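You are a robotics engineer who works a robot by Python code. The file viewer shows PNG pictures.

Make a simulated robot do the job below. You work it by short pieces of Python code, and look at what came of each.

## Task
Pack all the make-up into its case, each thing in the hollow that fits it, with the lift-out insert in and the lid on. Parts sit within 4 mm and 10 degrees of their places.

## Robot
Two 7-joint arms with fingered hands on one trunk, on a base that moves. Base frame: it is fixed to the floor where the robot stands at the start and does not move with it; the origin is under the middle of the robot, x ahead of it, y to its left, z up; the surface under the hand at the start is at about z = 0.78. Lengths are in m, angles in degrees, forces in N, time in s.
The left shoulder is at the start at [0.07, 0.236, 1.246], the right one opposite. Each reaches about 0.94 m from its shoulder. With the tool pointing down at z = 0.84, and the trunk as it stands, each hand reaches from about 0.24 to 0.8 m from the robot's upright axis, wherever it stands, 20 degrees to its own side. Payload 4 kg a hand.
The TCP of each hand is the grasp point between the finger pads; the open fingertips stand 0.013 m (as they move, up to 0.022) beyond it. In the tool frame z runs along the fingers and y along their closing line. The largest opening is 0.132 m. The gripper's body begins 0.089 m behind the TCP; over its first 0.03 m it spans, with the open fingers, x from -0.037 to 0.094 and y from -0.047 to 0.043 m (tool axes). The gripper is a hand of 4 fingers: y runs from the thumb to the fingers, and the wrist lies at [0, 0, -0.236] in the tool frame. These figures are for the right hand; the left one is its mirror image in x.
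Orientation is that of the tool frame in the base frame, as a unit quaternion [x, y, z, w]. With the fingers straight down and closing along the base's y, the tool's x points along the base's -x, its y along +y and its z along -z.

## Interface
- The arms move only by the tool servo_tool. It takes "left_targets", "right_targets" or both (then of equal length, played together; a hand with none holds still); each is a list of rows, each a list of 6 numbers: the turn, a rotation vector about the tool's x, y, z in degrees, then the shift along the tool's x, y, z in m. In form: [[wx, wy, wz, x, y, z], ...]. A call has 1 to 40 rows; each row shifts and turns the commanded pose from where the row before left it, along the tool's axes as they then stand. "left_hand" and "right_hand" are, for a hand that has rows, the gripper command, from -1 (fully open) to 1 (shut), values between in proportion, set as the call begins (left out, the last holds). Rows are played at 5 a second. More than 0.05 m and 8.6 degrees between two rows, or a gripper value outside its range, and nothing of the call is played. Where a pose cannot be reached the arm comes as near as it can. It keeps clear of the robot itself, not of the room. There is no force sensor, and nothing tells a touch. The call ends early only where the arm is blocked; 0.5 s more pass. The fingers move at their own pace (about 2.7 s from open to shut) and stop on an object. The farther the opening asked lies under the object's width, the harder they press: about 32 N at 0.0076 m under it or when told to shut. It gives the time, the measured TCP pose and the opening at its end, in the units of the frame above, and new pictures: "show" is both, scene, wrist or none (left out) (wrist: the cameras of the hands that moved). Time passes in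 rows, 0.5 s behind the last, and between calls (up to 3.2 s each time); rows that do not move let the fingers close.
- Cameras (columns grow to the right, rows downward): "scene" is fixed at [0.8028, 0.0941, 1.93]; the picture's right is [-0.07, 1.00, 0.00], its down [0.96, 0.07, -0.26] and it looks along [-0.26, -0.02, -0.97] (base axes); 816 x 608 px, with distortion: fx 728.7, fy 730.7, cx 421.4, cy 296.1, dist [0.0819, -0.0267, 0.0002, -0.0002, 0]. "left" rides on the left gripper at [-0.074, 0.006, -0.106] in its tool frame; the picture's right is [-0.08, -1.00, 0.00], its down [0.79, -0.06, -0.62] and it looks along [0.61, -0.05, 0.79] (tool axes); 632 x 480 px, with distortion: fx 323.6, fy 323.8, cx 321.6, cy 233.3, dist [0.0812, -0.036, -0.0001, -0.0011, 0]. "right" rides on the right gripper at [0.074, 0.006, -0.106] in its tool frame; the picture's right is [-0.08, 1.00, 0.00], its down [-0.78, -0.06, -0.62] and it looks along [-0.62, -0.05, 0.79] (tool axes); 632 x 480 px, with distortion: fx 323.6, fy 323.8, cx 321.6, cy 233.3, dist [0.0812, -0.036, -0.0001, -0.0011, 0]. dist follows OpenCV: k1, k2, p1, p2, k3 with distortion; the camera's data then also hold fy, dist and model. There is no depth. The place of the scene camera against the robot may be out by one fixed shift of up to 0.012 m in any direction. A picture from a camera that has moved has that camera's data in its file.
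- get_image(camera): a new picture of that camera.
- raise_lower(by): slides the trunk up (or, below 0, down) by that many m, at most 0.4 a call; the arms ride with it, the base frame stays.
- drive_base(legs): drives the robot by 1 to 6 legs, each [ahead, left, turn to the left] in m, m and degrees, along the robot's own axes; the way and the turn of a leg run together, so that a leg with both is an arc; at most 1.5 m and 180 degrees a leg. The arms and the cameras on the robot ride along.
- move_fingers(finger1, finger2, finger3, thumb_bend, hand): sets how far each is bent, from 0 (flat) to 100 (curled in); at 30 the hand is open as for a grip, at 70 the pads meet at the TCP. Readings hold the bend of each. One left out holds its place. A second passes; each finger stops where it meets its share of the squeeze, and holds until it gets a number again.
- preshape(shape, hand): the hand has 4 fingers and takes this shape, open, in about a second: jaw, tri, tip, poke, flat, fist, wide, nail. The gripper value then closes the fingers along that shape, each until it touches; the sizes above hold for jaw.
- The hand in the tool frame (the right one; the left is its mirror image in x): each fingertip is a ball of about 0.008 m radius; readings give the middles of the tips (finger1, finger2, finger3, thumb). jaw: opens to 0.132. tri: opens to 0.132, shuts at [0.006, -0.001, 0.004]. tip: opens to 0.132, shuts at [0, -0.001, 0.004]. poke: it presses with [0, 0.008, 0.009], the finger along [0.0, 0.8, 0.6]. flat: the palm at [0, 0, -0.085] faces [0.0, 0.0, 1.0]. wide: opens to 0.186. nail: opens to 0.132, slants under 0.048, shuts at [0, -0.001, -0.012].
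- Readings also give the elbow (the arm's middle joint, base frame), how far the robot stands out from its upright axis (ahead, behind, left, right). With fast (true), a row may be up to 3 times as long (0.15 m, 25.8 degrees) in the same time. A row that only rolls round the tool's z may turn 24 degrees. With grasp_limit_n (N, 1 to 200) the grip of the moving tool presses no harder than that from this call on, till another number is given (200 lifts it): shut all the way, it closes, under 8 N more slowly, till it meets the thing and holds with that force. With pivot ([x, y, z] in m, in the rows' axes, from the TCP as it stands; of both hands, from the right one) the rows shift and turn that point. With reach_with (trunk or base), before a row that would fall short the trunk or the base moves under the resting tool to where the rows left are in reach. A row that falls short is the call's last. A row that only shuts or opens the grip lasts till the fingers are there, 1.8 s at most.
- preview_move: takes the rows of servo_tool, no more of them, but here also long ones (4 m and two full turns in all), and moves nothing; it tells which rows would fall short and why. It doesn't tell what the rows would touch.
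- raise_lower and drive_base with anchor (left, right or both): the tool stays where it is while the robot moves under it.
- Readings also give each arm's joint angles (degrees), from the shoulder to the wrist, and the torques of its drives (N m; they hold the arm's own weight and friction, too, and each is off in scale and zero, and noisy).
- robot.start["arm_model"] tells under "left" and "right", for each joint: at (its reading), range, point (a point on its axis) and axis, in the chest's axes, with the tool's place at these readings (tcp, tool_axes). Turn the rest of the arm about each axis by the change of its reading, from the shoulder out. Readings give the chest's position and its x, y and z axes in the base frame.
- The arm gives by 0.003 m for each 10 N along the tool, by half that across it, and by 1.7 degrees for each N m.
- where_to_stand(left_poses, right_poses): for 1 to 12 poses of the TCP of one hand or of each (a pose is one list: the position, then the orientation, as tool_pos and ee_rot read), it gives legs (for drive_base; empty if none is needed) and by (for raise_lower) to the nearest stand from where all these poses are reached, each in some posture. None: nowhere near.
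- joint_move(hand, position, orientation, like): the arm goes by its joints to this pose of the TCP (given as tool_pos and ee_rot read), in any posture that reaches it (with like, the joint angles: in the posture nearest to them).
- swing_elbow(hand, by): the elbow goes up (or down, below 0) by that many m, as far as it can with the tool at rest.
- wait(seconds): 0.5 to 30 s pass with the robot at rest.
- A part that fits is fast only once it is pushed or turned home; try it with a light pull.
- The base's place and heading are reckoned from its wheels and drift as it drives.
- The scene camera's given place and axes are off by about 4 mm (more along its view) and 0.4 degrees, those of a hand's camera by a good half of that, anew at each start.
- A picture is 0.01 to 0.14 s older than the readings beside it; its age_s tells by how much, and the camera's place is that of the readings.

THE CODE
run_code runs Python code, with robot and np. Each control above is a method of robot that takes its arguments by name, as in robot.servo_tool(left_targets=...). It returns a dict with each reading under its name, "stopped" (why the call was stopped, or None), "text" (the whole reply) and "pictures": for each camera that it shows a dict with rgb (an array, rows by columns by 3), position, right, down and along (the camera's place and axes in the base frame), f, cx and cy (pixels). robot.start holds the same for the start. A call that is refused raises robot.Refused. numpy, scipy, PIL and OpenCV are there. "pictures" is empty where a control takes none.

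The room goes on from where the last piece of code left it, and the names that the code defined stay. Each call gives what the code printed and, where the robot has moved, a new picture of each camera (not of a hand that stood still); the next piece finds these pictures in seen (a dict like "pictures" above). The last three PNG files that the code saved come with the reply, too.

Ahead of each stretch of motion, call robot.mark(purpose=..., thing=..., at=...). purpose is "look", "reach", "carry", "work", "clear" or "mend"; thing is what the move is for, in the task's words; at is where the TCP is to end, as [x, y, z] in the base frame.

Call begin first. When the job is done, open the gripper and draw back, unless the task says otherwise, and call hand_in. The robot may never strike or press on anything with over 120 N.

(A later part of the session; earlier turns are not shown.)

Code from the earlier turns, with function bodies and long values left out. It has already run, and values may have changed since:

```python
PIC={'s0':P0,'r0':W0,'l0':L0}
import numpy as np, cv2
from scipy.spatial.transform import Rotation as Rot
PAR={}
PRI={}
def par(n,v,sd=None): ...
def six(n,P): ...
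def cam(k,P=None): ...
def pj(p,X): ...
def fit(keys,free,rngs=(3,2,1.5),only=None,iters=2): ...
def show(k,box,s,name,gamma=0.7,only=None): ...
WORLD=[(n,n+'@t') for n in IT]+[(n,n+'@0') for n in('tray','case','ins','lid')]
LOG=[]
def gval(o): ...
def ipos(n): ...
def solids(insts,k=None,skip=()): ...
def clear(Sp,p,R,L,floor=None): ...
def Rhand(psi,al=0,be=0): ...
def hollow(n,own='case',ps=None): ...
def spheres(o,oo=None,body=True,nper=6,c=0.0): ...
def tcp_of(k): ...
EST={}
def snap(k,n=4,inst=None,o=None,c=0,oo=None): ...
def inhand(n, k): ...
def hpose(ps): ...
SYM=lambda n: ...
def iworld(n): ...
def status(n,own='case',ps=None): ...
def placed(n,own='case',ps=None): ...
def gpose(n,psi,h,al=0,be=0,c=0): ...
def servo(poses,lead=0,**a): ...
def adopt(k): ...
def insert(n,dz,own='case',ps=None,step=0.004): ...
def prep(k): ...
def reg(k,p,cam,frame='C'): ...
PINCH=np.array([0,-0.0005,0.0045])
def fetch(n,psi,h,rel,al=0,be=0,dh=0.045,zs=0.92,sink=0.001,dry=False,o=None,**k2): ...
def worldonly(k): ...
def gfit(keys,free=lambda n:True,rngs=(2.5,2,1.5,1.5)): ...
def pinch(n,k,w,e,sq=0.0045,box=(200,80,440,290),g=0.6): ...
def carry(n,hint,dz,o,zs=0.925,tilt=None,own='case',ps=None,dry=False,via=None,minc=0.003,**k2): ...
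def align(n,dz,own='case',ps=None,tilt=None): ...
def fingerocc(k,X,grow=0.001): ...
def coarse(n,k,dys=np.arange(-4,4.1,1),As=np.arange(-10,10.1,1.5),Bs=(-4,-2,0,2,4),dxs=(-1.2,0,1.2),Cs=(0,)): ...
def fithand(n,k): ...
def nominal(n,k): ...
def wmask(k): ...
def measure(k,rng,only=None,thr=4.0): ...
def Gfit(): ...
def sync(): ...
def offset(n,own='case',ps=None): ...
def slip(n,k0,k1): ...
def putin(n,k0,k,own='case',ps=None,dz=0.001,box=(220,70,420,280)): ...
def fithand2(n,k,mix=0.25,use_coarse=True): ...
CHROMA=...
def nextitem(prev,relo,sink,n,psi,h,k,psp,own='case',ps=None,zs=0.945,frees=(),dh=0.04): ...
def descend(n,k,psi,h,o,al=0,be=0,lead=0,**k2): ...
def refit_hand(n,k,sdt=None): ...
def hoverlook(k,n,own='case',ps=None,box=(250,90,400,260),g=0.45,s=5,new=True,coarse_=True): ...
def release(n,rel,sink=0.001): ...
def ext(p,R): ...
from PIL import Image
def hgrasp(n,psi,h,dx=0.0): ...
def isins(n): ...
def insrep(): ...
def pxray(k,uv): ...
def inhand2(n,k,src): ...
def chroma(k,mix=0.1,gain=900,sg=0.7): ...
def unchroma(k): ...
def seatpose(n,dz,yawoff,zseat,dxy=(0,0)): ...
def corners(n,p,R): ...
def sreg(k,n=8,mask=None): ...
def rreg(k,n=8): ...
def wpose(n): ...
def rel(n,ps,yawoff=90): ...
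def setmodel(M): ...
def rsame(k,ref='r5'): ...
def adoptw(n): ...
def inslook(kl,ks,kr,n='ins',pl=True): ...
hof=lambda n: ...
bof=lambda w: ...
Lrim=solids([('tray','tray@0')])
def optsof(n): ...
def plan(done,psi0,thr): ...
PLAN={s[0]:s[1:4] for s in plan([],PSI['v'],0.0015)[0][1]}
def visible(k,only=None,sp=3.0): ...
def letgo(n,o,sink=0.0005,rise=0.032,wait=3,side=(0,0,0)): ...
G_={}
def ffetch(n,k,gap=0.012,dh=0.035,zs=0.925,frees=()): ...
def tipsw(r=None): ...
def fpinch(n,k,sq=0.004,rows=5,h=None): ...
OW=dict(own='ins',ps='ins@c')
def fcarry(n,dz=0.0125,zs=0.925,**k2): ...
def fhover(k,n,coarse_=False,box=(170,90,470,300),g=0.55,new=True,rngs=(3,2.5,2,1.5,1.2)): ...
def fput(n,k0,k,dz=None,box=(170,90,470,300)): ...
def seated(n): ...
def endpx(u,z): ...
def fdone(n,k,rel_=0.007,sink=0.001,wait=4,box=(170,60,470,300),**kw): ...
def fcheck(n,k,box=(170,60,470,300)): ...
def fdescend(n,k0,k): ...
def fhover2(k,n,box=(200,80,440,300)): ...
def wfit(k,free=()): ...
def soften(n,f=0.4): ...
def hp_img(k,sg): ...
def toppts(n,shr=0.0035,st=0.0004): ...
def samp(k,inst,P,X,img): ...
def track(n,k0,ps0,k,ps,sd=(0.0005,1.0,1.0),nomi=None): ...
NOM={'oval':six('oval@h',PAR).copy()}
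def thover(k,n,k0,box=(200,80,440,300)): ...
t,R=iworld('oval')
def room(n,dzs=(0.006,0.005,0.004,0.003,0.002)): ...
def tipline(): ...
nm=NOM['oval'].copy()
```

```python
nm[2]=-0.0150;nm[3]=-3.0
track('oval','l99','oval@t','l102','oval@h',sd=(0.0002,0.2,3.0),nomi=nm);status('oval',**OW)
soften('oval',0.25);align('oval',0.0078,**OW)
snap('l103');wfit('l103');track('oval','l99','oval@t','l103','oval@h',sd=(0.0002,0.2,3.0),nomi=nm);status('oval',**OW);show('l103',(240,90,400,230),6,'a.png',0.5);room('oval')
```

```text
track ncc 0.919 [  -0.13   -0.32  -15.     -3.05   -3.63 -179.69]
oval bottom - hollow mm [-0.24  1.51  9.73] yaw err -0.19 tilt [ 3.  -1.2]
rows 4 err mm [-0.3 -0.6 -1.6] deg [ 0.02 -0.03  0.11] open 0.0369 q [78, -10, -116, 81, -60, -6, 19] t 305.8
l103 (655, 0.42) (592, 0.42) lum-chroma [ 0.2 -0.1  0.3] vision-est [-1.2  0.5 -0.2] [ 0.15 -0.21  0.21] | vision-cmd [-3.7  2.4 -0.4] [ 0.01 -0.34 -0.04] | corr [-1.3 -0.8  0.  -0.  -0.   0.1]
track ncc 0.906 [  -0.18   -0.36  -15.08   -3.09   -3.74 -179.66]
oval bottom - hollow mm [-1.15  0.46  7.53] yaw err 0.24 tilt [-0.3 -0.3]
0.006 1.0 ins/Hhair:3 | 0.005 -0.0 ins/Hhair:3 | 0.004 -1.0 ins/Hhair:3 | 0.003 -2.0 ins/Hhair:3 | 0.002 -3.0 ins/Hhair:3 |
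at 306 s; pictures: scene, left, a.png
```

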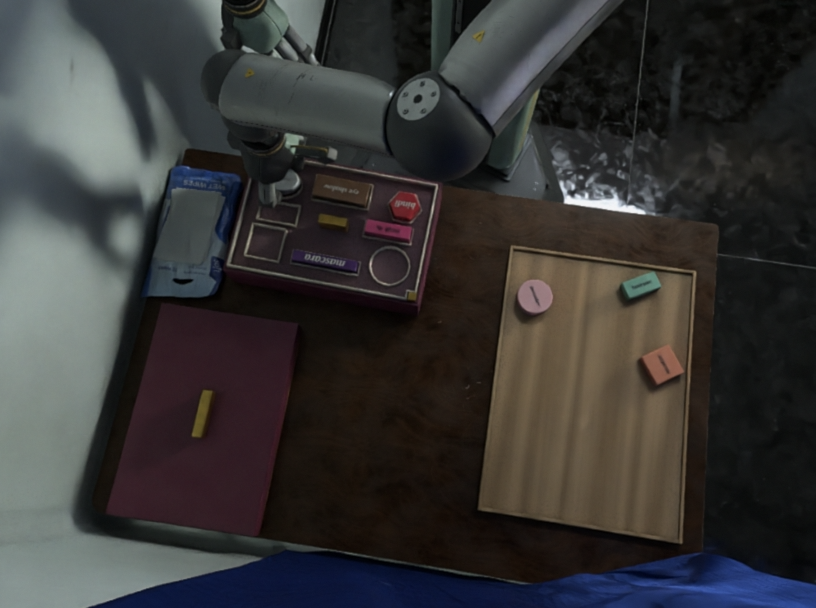

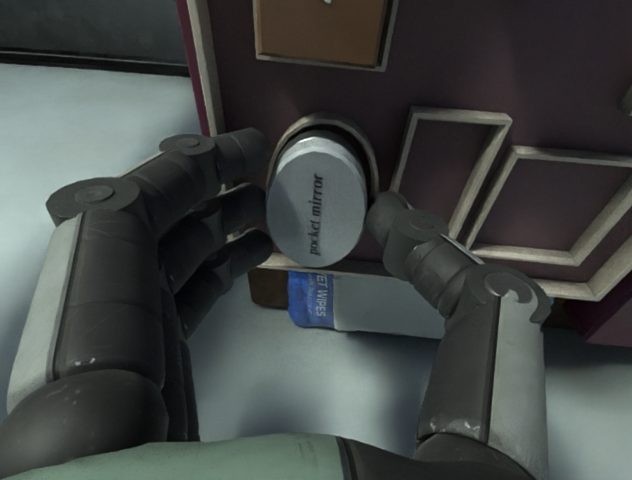

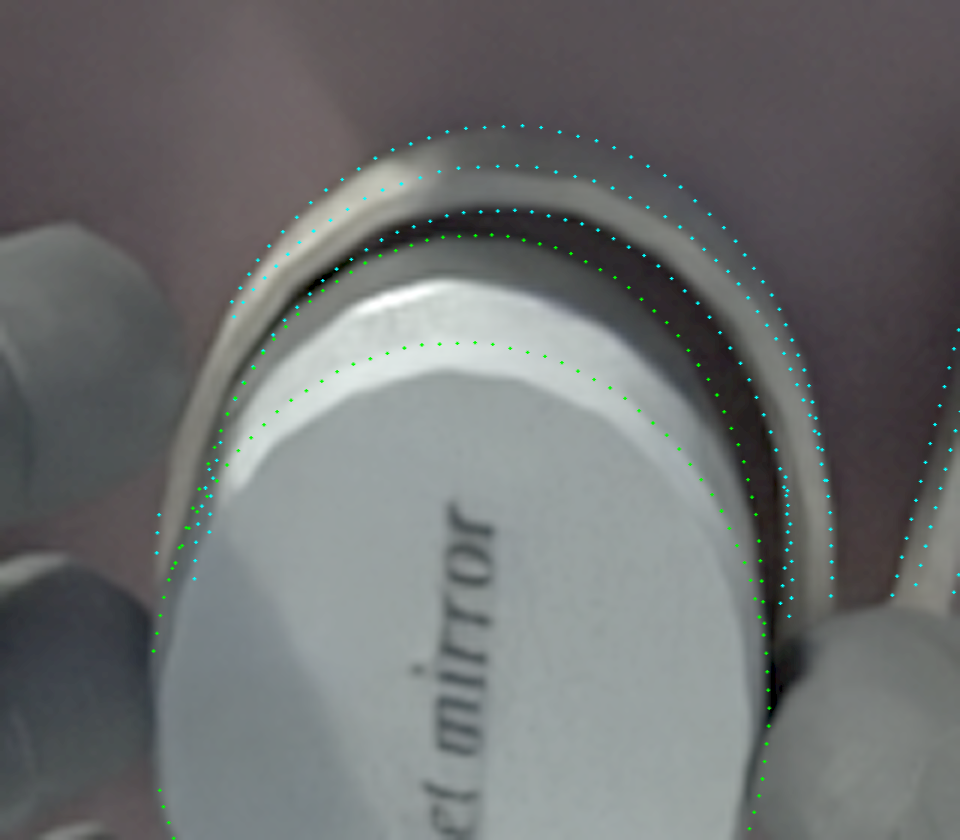

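```python
soften('oval',0.25);insert('oval',0.0042,step=0.003,**OW)
snap('l104');wfit('l104');track('oval','l99','oval@t','l104','oval@h',sd=(0.0003,0.4,3.0),nomi=nm);status('oval',**OW);show('l104',(240,90,400,230),6,'a.png',0.5)
```

```text
rows 4 err mm [ 0.7 -0.9  2.1] deg [ 0.01 -0.16  0.15] open 0.0369 q [78, -10, -116, 80, -60, -6, 18] t 306.7
l104 (617, 0.42) (565, 0.47) lum-chroma [ 0.2 -0.   0.4] vision-est [-0.1 -0.1  2.4] [ 0.   -0.21  0.15] | vision-cmd [-3.5  2.3  2.1] [ 0.01 -0.56  0.11] | corr [-1.8  0.4  1.8  0.  -0.   0.1]
track ncc 0.904 [  -0.43    0.07  -15.23   -3.32   -3.67 -179.63]
oval bottom - hollow mm [-0.48 -0.26  6.51] yaw err 0.19 tilt [-0.7 -0.2]
at 307 s; pictures: scene, a.png
```

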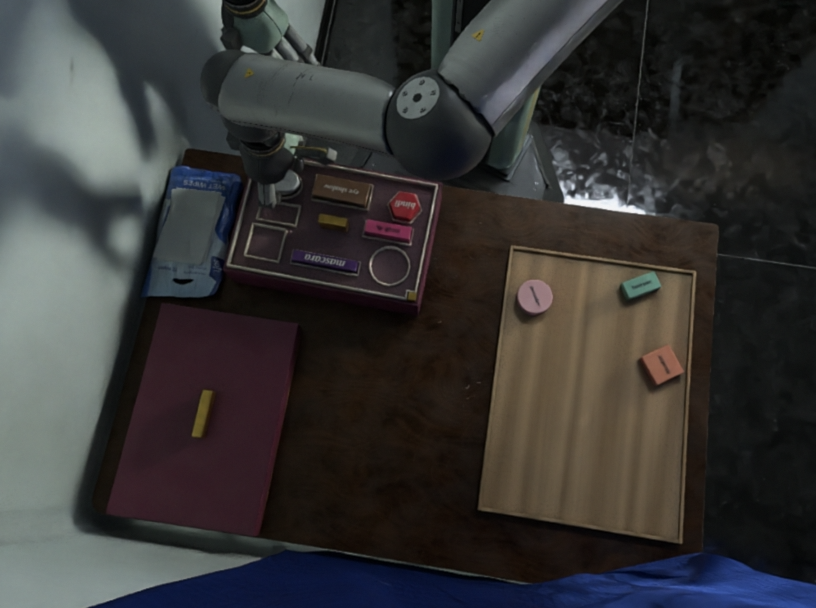

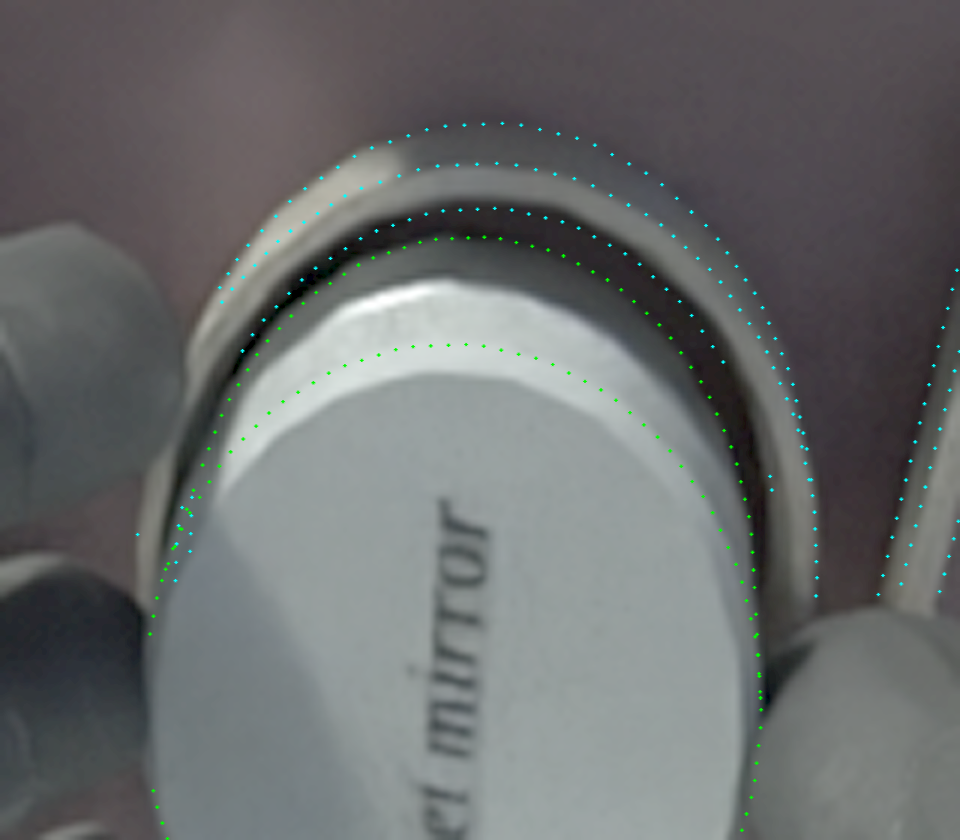

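```python
W=tipsw();piv=W[3];ax=EST['R'][:,0]
Q=Rot.from_rotvec(ax*np.radians(3.2)).as_matrix()
if (Q@(W[1]-piv))[2]>(W[1]-piv)[2]:Q=Q.T
Qh=Rot.from_rotvec(Rot.from_matrix(Q).as_rotvec()*0.55).as_matrix()
poses=[(piv+q@(EST['p']-piv)+[0,0.0003*f,0.001*f],q@EST['R']) for q,f in((Qh,0.6),(Q,1))]
r=servo(poses)
snap('l105');wfit('l105');track('oval','l99','oval@t','l105','oval@h',sd=(0.0003,0.4,3.0),nomi=nm);status('oval',**OW);show('l105',(240,90,400,230),6,'a.png',0.5);print(((tipsw()[:,2]-hollow('oval',**OW)[0][2])*1e3).round(1))
```

```text
rows 2 err mm [ 1.  -1.4 -1.3] deg [-0.26  0.34 -0.18] open 0.037 q [78, -11, -117, 82, -61, -10, 20] t 307.6
l105 (665, 0.44) (636, 0.45) lum-chroma [ 0.2 -0.1  0.4] vision-est [ 0.2 -0.3 -0.9] [-0.19  0.43 -0.28] | vision-cmd [-3.3  1.9  1.1] [-0.18 -0.12 -0.17] | corr [-0.7 -0.5  0.7  0.  -0.1  0.1]
track ncc 0.904 [  -0.68    0.28  -15.46   -3.35   -3.11 -179.47]
oval bottom - hollow mm [-0.08 -0.75  4.76] yaw err 0.25 tilt [-3.4  1. ]
[13.1 13.8 16.6 16.2]
at 308 s; pictures: scene, a.png
```

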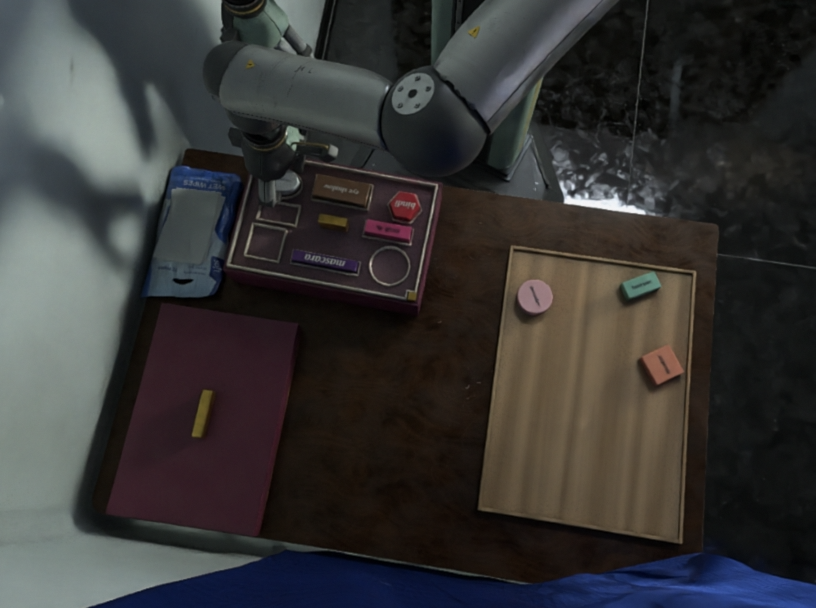

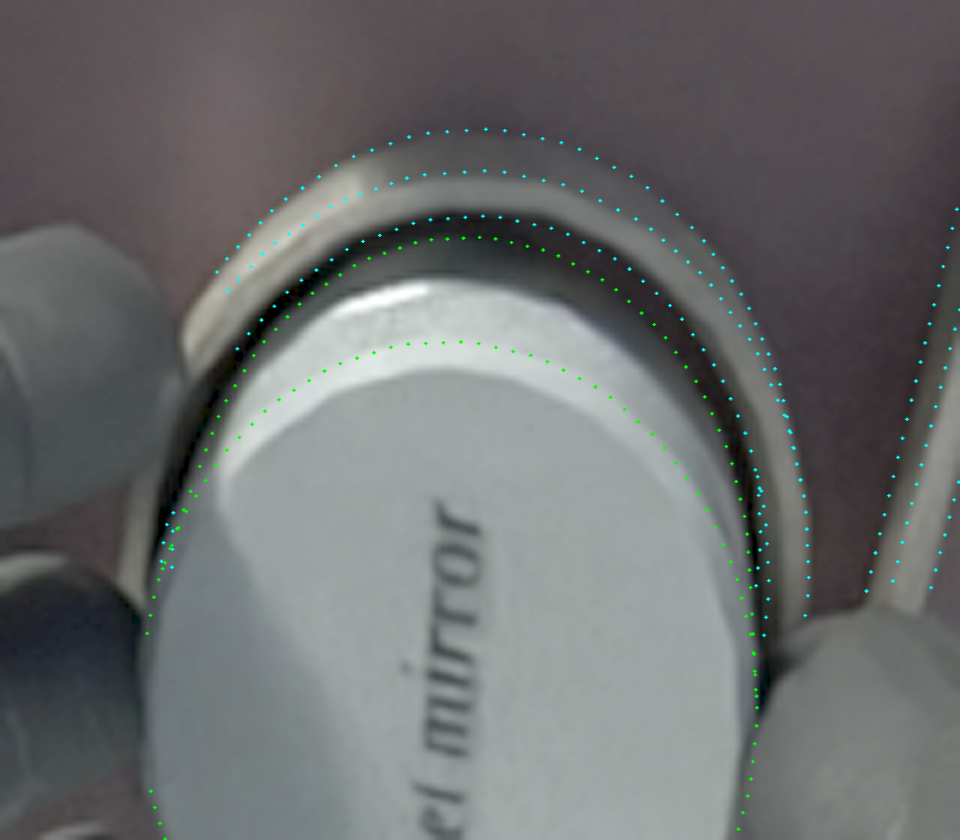

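```python
def tcheck(n,k0,k,box=(200,60,440,280)):
    ps=n+'@c';hp,hy=hollow(n,**OW);par(ps+'.a',0,1);par(ps+'.b',0,1);t,R=LAST[n];yw=np.degrees(np.arctan2(R[1,0],R[0,0]))
    track(n,k0,n+'@t',k,ps,sd=(0.003,0.7,3),nomi=[*hp,0,0,yw]);s_=six(ps,PAR);sy=SYM(n) or 1e-9
    print(n,'rel. hollow mm',((s_[:3]-hp)*1e3).round(1),'tilt',s_[3:5].round(1),'yaw',round((s_[5]-hy+sy/2)%sy-sy/2,1))
    track(n,k0,n+'@t',k,ps,sd=(1e-5,0.01,0.01),nomi=[*hp,0,0,yw]);print('as seated',((six(ps,PAR)[:3]-hp)*1e3).round(1));show(k,box,4,'b.png',0.55)
LAST={}
def tdone(n,k0,k,rel_=0.007,sink=0.0005,wait=4,**kw):
    LAST[n]=iworld(n);placed(n,**OW);letgo(n,G_[n]['w']+rel_,sink,wait=wait,**kw);snap(k);wfit(k);tcheck(n,k0,k)
tdone('oval','l99','l106',rel_=0.0065,sink=0)
```

```text
rows 8 err mm [ 2.2 -0.2 -2.8] deg [ 0.02 -0.01  0.1 ] open 0.048 q [81, -10, -114, 86, -64, -9, 23] t 310.3
[0.0324, 0.0316, 0.0329, -0.0329]
l106 (944, 0.48) (904, 0.51) lum-chroma [0.1 0.1 0.1] vision-est [ 0.2  0.2 -1.9] [0.04 0.   0.06] | vision-cmd [-3.2  2.2 -0.7] [-0.14 -0.12 -0.11] | corr [-0.2 -1.3  0.8 -0.  -0.   0.1]
track ncc 0.96 [ 350.05 -169.69  853.67    0.18   -0.15  -95.86]
oval rel. hollow mm [0.1 0.6 0.8] tilt [ 0.2 -0.2] yaw 1.3
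track ncc 0.96 [ 349.97 -170.19  852.87   -0.      0.    -95.88]
as seated [0.  0.1 0. ]
at 310 s; pictures: scene, left, b.png
```

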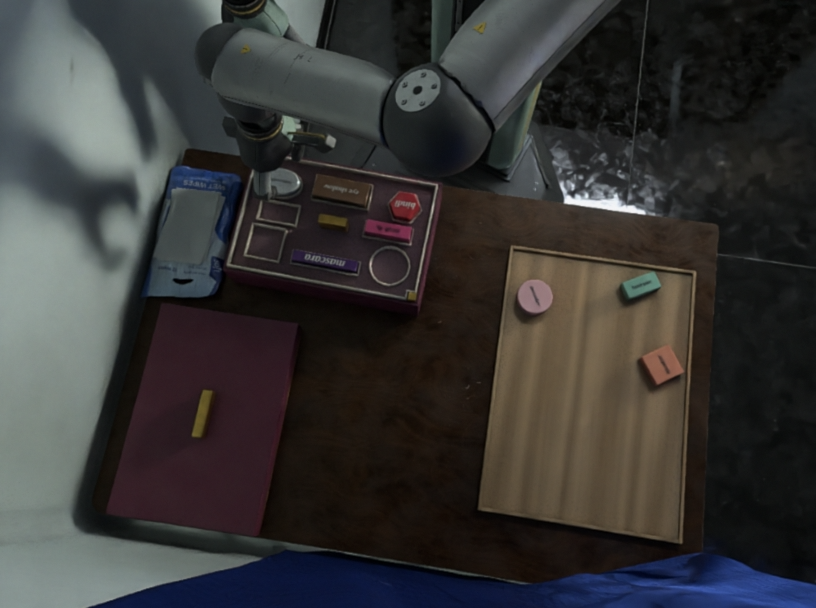

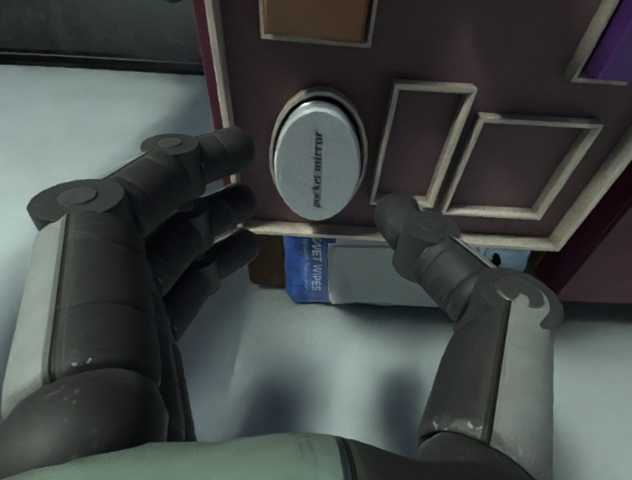

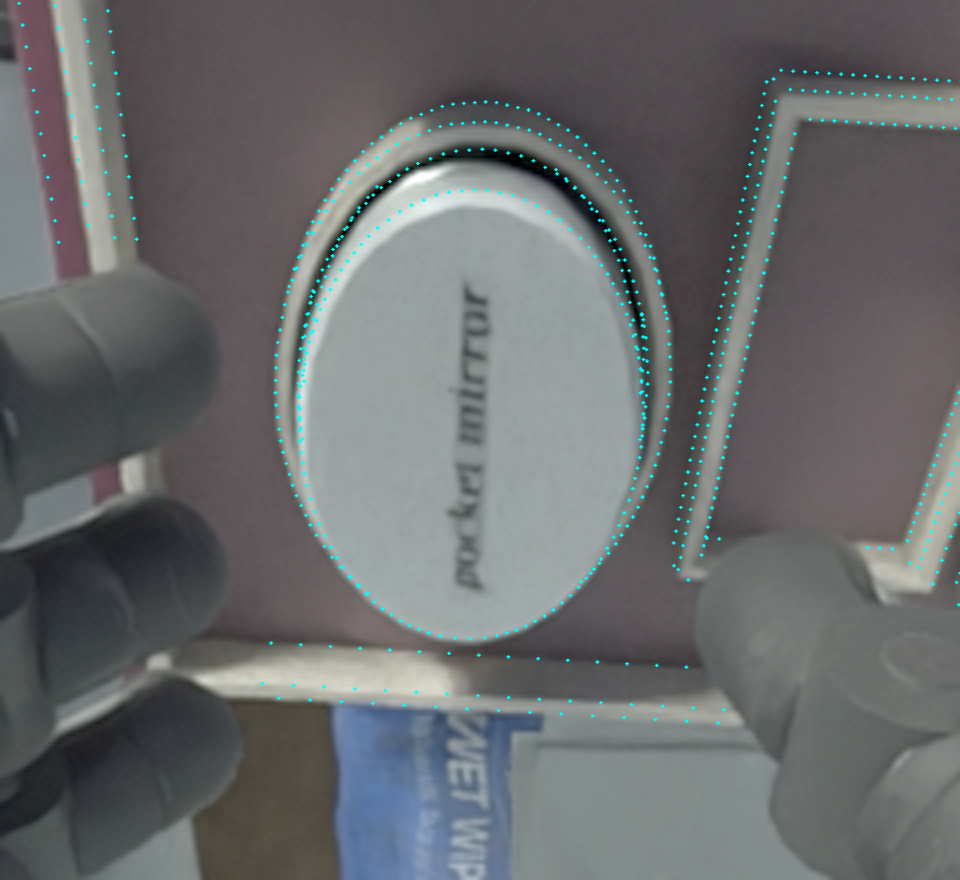

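```python
def tipshow(k,name='a.png',box=(200,100,440,290),s=5):
    p,R=tcp_of(k);c=cam(k,PAR);im=cv2.resize(PIC[k]['rgbf'][box[1]:box[3],box[0]:box[2]],None,fx=s,fy=s,interpolation=cv2.INTER_CUBIC);im=(255*(np.clip(im,0,255)/255)**0.5).astype(np.uint8).copy()
    cp_=p+R@[-0.074,0.006,-0.106]
    for t in PIC[k]['tips']:
        X=p+R@t;d=(X-cp_)/np.linalg.norm(X-cp_);u=np.cross(d,[1,0,0]);u/=np.linalg.norm(u);v=np.cross(d,u);a=np.linspace(0,2*np.pi,40)
        for q in pj(c,X+0.008*(np.outer(np.cos(a),u)+np.outer(np.sin(a),v))):cv2.circle(im,(int((q[0]-box[0]+0.5)*s),int((q[1]-box[1]+0.5)*s)),2,(255,255,0),-1)
    Image.fromarray(im).save(name)
tipshow('l106');tipshow('l99','b.png')
L=solids([i for i in WORLD if i[1].endswith('@c')]+[('case','case@0')]);w=0.0556
for psi in range(-70,216,5):
    R=Rhand(psi,0,0);p=hollow('powder',**OW)[0]+[0,0,0.0145]-R@PINCH
    c1=clear(spheres(w+0.006),p,R,[l for l in L if not l[0].startswith('ins/H')]);c2=clear(spheres(w,w-0.004),p,R,[l for l in L if not l[0].startswith('ins/H')]);c3=clear(spheres(w,w-0.004),p,R,[l for l in L if l[0].startswith('ins/H')])
    if c1[0]>-0.001:print(psi,round(c1[0]*1e3,1),c1[1],'| closed',round(c2[0]*1e3,1),c2[1],'| rims',round(c3[0]*1e3,1),c3[1])
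```

```text
-10 -1.0 ins/rim:2 | closed 2.1 ins/rim:1 | rims 0.4 ins/Hpowder:1
-5 -0.7 ins/rim:0 | closed 2.1 ins/rim:1 | rims 0.4 ins/Hpowder:1
175 -0.6 masc/body:1 | closed 1.2 masc/body:1 | rims 0.4 ins/Hpowder:1
185 -0.7 masc/body:1 | closed 1.2 masc/body:1 | rims 0.6 ins/Hpowder:1
190 0.0 masc/body:1 | closed 1.8 masc/body:1 | rims 0.5 ins/Hpowder:1
195 1.1 masc/body:1 | closed 2.7 masc/body:1 | rims 0.3 ins/Hpowder:1
200 -1.0 masc/body:0 | closed 1.3 masc/body:0 | rims 0.5 ins/Hpowder:1
at 310 s; pictures: a.png, b.png
```

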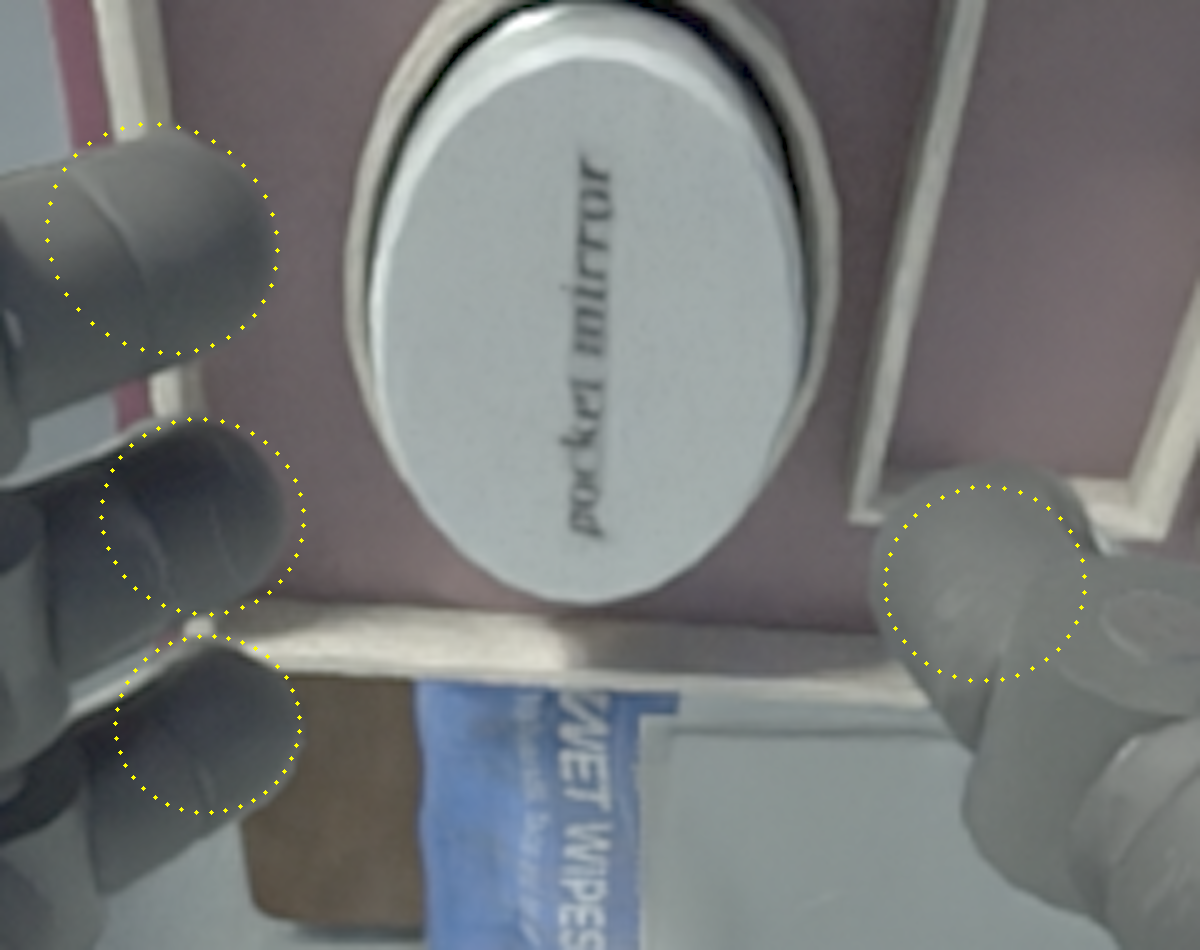

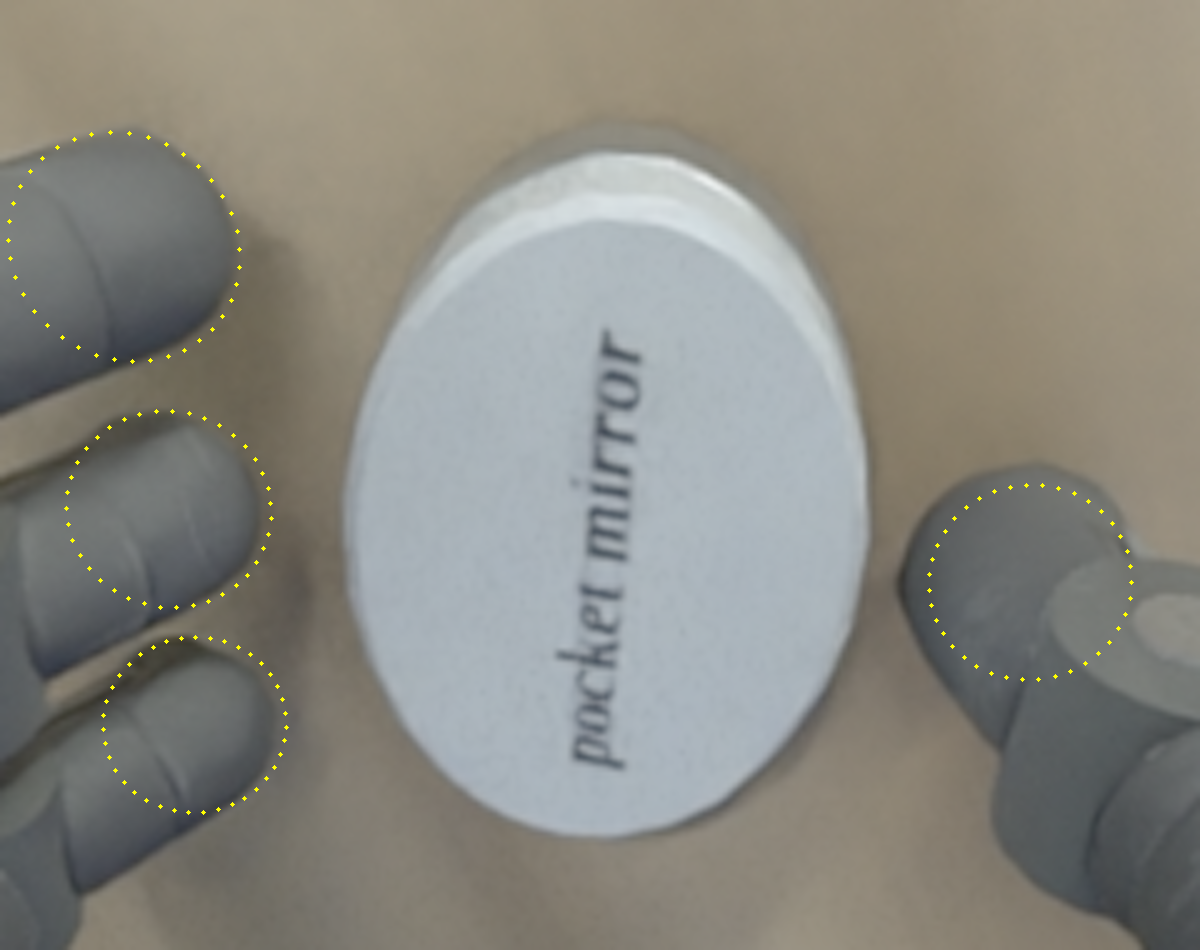

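```python
_sph=spheres
def spheres(o,oo=None,body=True,nper=6,c=0.0):
    S=_sph(o,oo,body,nper,c).copy();m=(S[:,4]==3)&(S[:,2]>-0.014);f=np.clip((S[m,2]+0.014)/0.018,0,1);S[m,3]+=0.0014*f;S[m,2]-=0.0005*f
    m=(S[:,4]<3)&(S[:,2]>-0.014);f=np.clip((S[m,2]+0.014)/0.018,0,1);S[m,3]-=0.0004*f;S[m,1]+=0.0006*f;return S
bof=lambda w:0.0
def mindz(n,psi,h,w,L,oo=None,al=0,be=0,dy=0):
    R=Rhand(psi,al,be);Sp=spheres(w,oo)
    for dz in np.arange(0.001,0.016,0.0005):
        c=clear(Sp,hollow(n,**OW)[0]+[0,0,h+dz]-R@(PINCH-[0,dy,0]),R,L)
        if c[0]>0:return round(dz*1e3,1),last if dz>0.001 else ''
        last=c[1]
    return 99,last
L=solids([i for i in WORLD if i[1].endswith('@c')]+[('case','case@0')]);w=0.0556
for psi in list(range(-65,15,5))+list(range(160,216,5)):
    print(psi,mindz('powder',psi,0.0112,w-0.001,L,w-0.004),mindz('powder',psi,0.0112,w+0.005,L))
for n,w,pss in(('hair',0.056,(172.9,-7.1)),('hair',0.0278,(82.9,)),('orange',0.048,(172.9,-7.1,82.9))):
    for psi in pss:
        for extra in([],[('orange','orange@c')] if n=='hair' else [('hair','hair@c')]):
            L2=L+solids(extra) if extra else L;print(n,psi,extra,mindz(n,psi,0.0108,w-0.001,L2,w-0.004),mindz(n,psi,0.0108,w+0.005,L2))
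```

```text
-65 (np.float64(5.5), 'ins/rim:0') (np.float64(10.0), 'gloss/body:3')
-60 (np.float64(5.5), 'ins/rim:0') (np.float64(6.5), 'ins/rim:0')
-55 (np.float64(5.5), 'ins/rim:0') (np.float64(6.5), 'ins/rim:0')
-50 (np.float64(5.5), 'ins/rim:2') (np.float64(6.5), 'ins/rim:2')
-45 (np.float64(5.5), 'ins/rim:2') (np.float64(6.5), 'ins/rim:2')
-40 (np.float64(5.5), 'ins/rim:2') (np.float64(6.5), 'ins/rim:2')
-35 (np.float64(5.5), 'ins/rim:2') (np.float64(6.5), 'ins/rim:2')
-30 (np.float64(5.0), 'ins/rim:2') (np.float64(6.5), 'ins/rim:2')
-25 (np.float64(4.5), 'ins/rim:2') (np.float64(6.5), 'ins/rim:2')
-20 (np.float64(3.0), 'ins/rim:2') (np.float64(6.5), 'ins/rim:2')
-15 (np.float64(3.0), 'ins/Hpowder:3') (np.float64(5.5), 'ins/rim:2')
-10 (np.float64(3.0), 'ins/Hpowder:3') (np.float64(4.5), 'ins/rim:2')
-5 (np.float64(3.0), 'ins/Hpowder:3') (np.float64(4.0), 'ins/rim:0')
0 (np.float64(3.0), 'ins/Hpowder:3') (np.float64(5.5), 'ins/rim:0')
5 (np.float64(3.0), 'ins/Hpowder:3') (np.float64(6.5), 'ins/rim:0')
10 (np.float64(4.0), 'ins/rim:0') (np.float64(6.5), 'ins/rim:0')
160 (np.float64(5.5), 'masc/body:2') (np.float64(10.5), 'masc/body:2')
165 (np.float64(4.0), 'masc/body:2') (np.float64(8.5), 'masc/body:2')
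170 (np.float64(3.0), 'ins/Hpowder:3') (np.float64(7.0), 'masc/body:2')
175 (np.float64(3.0), 'ins/Hpowder:3') (np.float64(4.5), 'ins/rim:3')
180 (np.float64(3.0), 'ins/Hpowder:3') (np.float64(5.0), 'masc/body:1')
185 (np.float64(3.0), 'ins/Hpowder:3') (np.float64(4.5), 'masc/body:1')
190 (np.float64(3.0), 'ins/Hpowder:3') (np.float64(3.0), 'masc/body:1')
195 (np.float64(3.0), 'ins/Hpowder:3') (np.float64(1.5), 'masc/body:1')
200 (np.float64(3.0), 'ins/Hpowder:3') (np.float64(5.5), 'masc/body:0')
205 (np.float64(5.5), 'masc/body:0') (np.float64(10.5), 'masc/body:0')
210 (np.float64(8.0), 'masc/body:0') (np.float64(11.5), 'masc/body:0')
215 (np.float64(7.5), 'masc/body:0') (np.float64(11.5), 'masc/body:0')
hair 172.9 [] (np.float64(4.0), 'ins/Horange:2') (np.float64(3.5), 'ins/Horange:2')
hair 172.9 [('orange', 'orange@c')] (np.float64(9.5), 'orange/body:2') (np.float64(3.5), 'ins/Horange:2')
hair -7.1 [] (np.float64(3.5), 'ins/Hhair:3') (np.float64(1.5), 'ins/Hhair:3')
hair -7.1 [('orange', 'orange@c')] (np.float64(3.5), 'ins/Hhair:3') (np.float64(1.5), 'ins/Hhair:3')
hair 82.9 [] (np.float64(9.0), 'oval/body:1') (np.float64(11.5), 'oval/body:1')
hair 82.9 [('orange', 'orange@c')] (np.float64(10.0), 'orange/body:3') (np.float64(11.5), 'orange/body:3')
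orange 172.9 [] (np.float64(4.0), 'ins/Horange:2') (np.float64(1.5), 'ins/Horange:3')
orange 172.9 [('hair', 'hair@c')] (np.float64(4.0), 'ins/Horange:2') (np.float64(1.5), 'ins/Horange:3')
orange -7.1 [] (np.float64(4.0), 'ins/Horange:2') (np.float64(2.5), 'masc/body:0')
orange -7.1 [('hair', 'hair@c')] (np.float64(4.0), 'ins/Horange:2') (np.float64(2.5), 'masc/body:0')
orange 82.9 [] (np.float64(4.0), 'ins/Horange:2') (np.float64(4.0), 'ins/Hhair:0')
orange 82.9 [('hair', 'hair@c')] (np.float64(9.5), 'hair/body:1') (np.float64(12.0), 'hair/body:0')
at 310 s; pictures: none, as the robot has not moved
```

```python
for psi in(100,105,110,115,120):
    pg,Rg=gpose('powder',psi,0.011);print(psi,clear(spheres(0.0556+0.012),pg,Rg,Lrim))
PLAN['powder']=(105.0,193.0,55.6)
ffetch('powder','l107')
```

```text
100 (np.float64(0.004424998607016668), 'tray/rim:2')
105 (np.float64(0.0022195315052682294), 'tray/rim:2')
110 (np.float64(0.0005981226694597415), 'tray/rim:2')
115 (np.float64(-0.0003419267626973421), 'tray/rim:2')
120 (np.float64(-0.000619914815106897), 'tray/rim:2')
30 37 40 28 25 26 30 29 29 34 46 50 50 50 36 30 26 ins/handle:3 | 22.4 powder/body:3
rows 17 err mm [ 0.1 -1.1 -2.1] deg [ 0.02 -0.16 -0.21] open 0.0665 q [75, 58, -122, 114, -50, -25, -1] t 314.7
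l107 (315, 0.24) vision-est [ 0.5 -0.8 -0.5] [ 0.09 -0.31 -0.1 ] | vision-cmd [-0.2  0.6 -0.6] [ 0.01 -0.47 -0.3 ] | corr [ 0.8  0.2  0.5  0.  -0.   0. ]
[0.494  0.2427 0.7885] -0.0 was [0.4939 0.2426 0.7885] -0.0
at 315 s; pictures: scene, left, a.png
```

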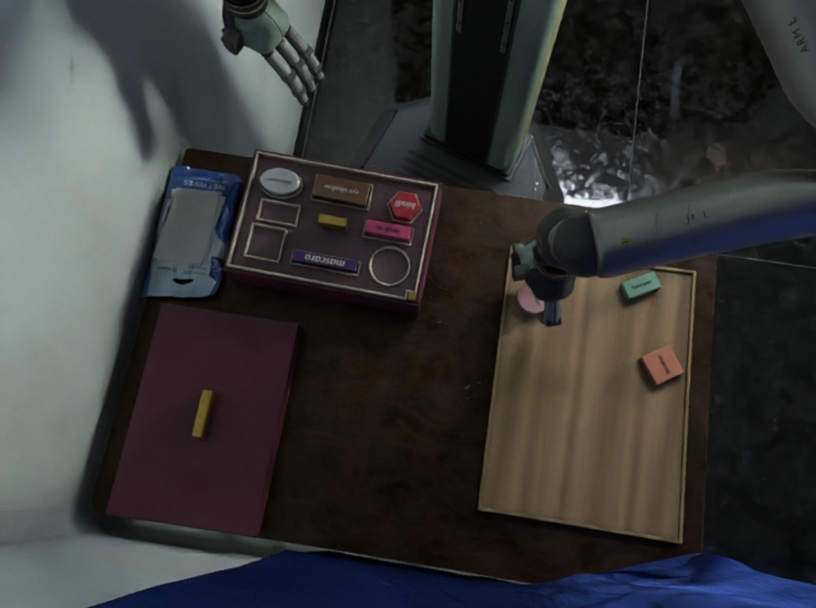

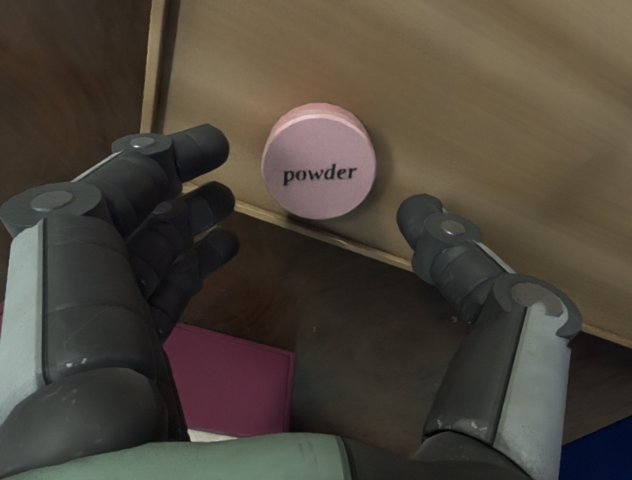

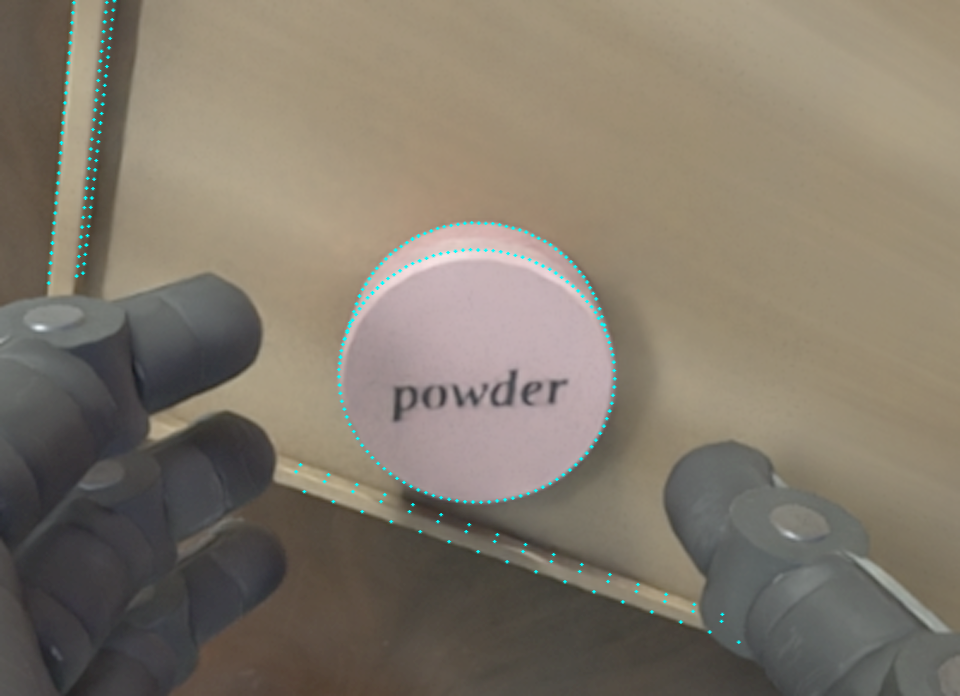

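```python
PINCH=np.array([0,0.0003,0.0045])
def tpinch(n,k0,k,h,sq=0.0045,rows=5):
    g=G_[n];nom=EST['p']+EST['R']@PINCH;d=ipos(n)+[0,0,h]-nom
    d[:2]*=0.6 if np.hypot(*d[:2])>0.0006 else 0;print('shift',(d*1e3).round(1))
    r=servo([(EST['p']+d*f,EST['R']) for f in[0.7]+[1]*(rows-1)],left_hand=gval(g['w']-sq));print(np.array(r['left_fingertips'])[:,1].round(4).tolist())
    snap(k);ps=inhand(n,k);WORLD.remove((n,n+'@t'));WORLD.append((n,ps));PIC[k]['inst']=list(WORLD)
    q=fit([k],lambda m:m.startswith(k+'.'),rngs=(3,2,1.5),only=worldonly(k));print(k,q[1:],end=' ');adopt(k);inhand(n,k);NOM[n]=six(ps,PAR).copy();print(hpose(ps))
    track(n,k0,n+'@t',k,ps,sd=(0.0005,0.5,0.5));NOM[n]=six(ps,PAR).copy();print('tip heights',((tipsw()[:,2]-PAR['ZT'])*1e3).round(1));show(k,(180,70,460,310),4,'a.png',0.6)
G_['powder']['psi']=103.0;G_['powder']['h']=0.0112
fdescend('powder','l107','l108')
assert abs(PAR['powder:a1']-0.0278)<0.0008 and abs(PAR['powder:hb']-0.0158)<0.0015
tpinch('powder','l108','l109',0.0112)
```

```text
rows 6 err mm [-2.6  0.3 -1.5] deg [0.07 0.09 0.32] open 0.0665 q [70, 55, -123, 108, -45, -25, -6] t 316.2
l108 (323, 0.33) vision-est [-1.6  0.3 -0. ] [ 0.16 -0.02  0.32] | vision-cmd [-1.5  0.9 -0.6] [ 0.17 -0.49  0.02] | corr [-0.3  1.1  0.1  0.  -0.  -0. ]
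24 pics {'powder:a1': (27.8, 27.8), 'powder:hb': (15.8, 15.8)}
tips rel. item (hand x,y) / height [[23.7, 42.0, 11.4], [0.6, 41.8, 10.9], [-22.5, 42.1, 10.9], [1.1, -42.0, 12.8]]
shift [ 0.9 -0.2 -0.5]
rows 5 err mm [-0.1  0.5 -0.9] deg [-0.09  0.11  0.01] open 0.05 q [70, 55, -123, 108, -45, -25, -6] t 318.5
[0.0313, 0.0345, 0.0316, -0.0353]
l109 (117, 0.33) vision-est [-0.1 -0.8  0.5] [-0.13 -0.07 -0.01] | vision-cmd [-1.6  0.1 -0. ] [ 0.04 -0.56  0.01] | corr [ 0.2 -0.3  0.  -0.  -0.   0. ]
[   0.51   -0.55  -16.25    0.09    0.01 -103.31]
track ncc 0.97 [  -0.24    1.77  -16.15    0.04   -0.01 -103.21]
tip heights [11.2 10.2 11.1 12. ]
at 319 s; pictures: scene, left, b.png, a.png
```

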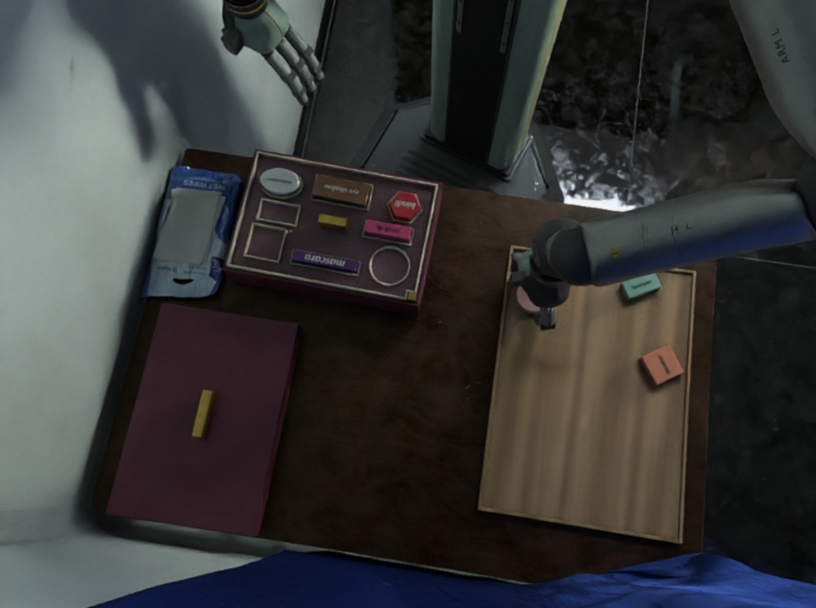

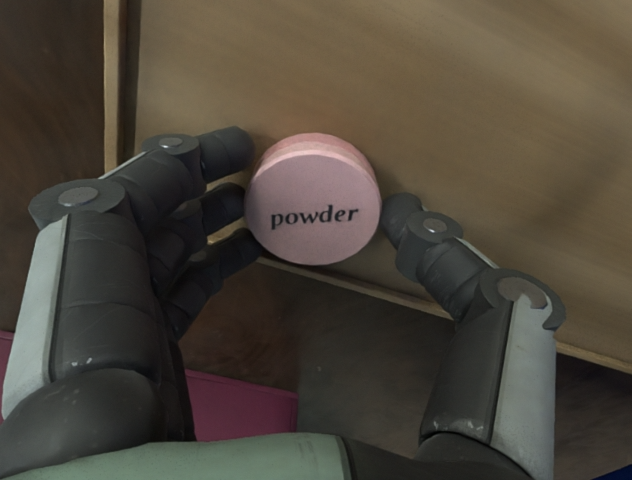

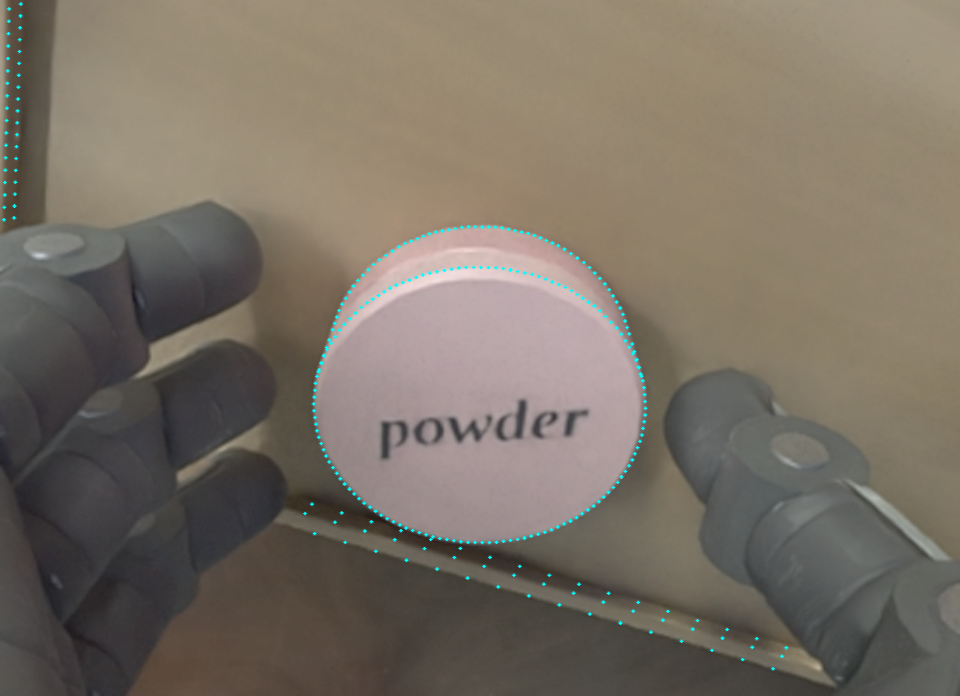

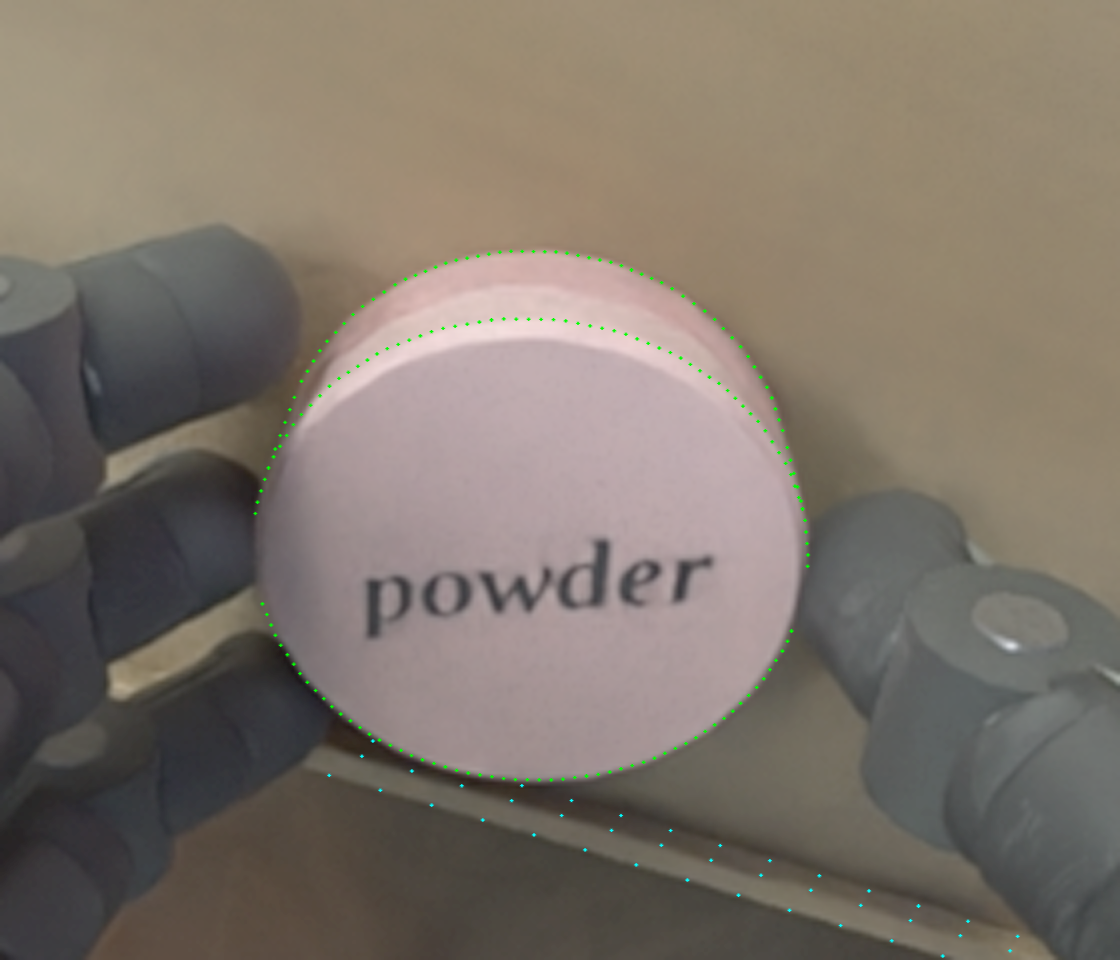

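```python
def thover(k,n,k0,box=(180,70,460,310),new=True,sd=(0.0003,0.6,2.0)):
    if new:snap(k);wfit(k)
    h=n+'@h';nm=NOM[n].copy();nm[:2]=six(h,PAR)[:2];nm[5]=PAR[h+'.c']
    track(n,k0,n+'@t',k,h,sd=sd,nomi=nm);a=six(h,PAR).copy();status(n,**OW);show(k,box,4,'a.png',0.6)
    for s_,v,e in zip('xyzabc',a,(0.002,0.001,0.0003,0.6,3,0.3)):PRI[h+'.'+s_]=(v,e)
    wmask(k);fithand2(n,k,CHROMA[n],False);status(n,**OW);show(k,box,4,'b.png',0.6);b=six(h,PAR).copy();BOTH[n]=(a,b)
    for s_,v in zip('xyzabc',(a+b)/2):PAR[h+'.'+s_]=v
BOTH={}
fcarry('powder',dz=0.0115);thover('l110','powder','l108')
```

```text
psi 193.0 hand 7 14 30 50 50 50 50 50 50 50 50 50 47 44 45 28 16 11 8 tray/rim:2 | item 15 17 29 50 50 50 50 50 50 50 50 50 47 43 35 22 14 9 5 ins/Hpowder:9
rows 19 err mm [ 0.8 -0.5 -0.7] deg [-0.06  0.11  0.1 ] open 0.0504 q [77, 23, -111, 101, -66, -17, 115] t 323.4
l110 (374, 0.6) (296, 0.26) lum-chroma [-0.6  0.   0.4] vision-est [-0.1  0.1 -0.7] [-0.   -0.04  0.21] | vision-cmd [-1.8  1.5 -0.6] [-0.08 -0.23  0.02] | corr [ 0.7 -1.1  0.3 -0.  -0.   0. ]
track ncc 0.903 [   1.24    1.44  -16.79    1.17   -7.01 -103.28]
powder bottom - hollow mm [-1.58  0.04 10.19] yaw err -0.0 tilt [6.5 2.7]
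(103, 0.25) [   0.16    1.21  -16.81    1.39   -3.11 -103.29]
powder bottom - hollow mm [-0.59  0.51 10.17] yaw err -0.0 tilt [2.7 2. ]
at 323 s; pictures: scene, left, a.png, b.png
```

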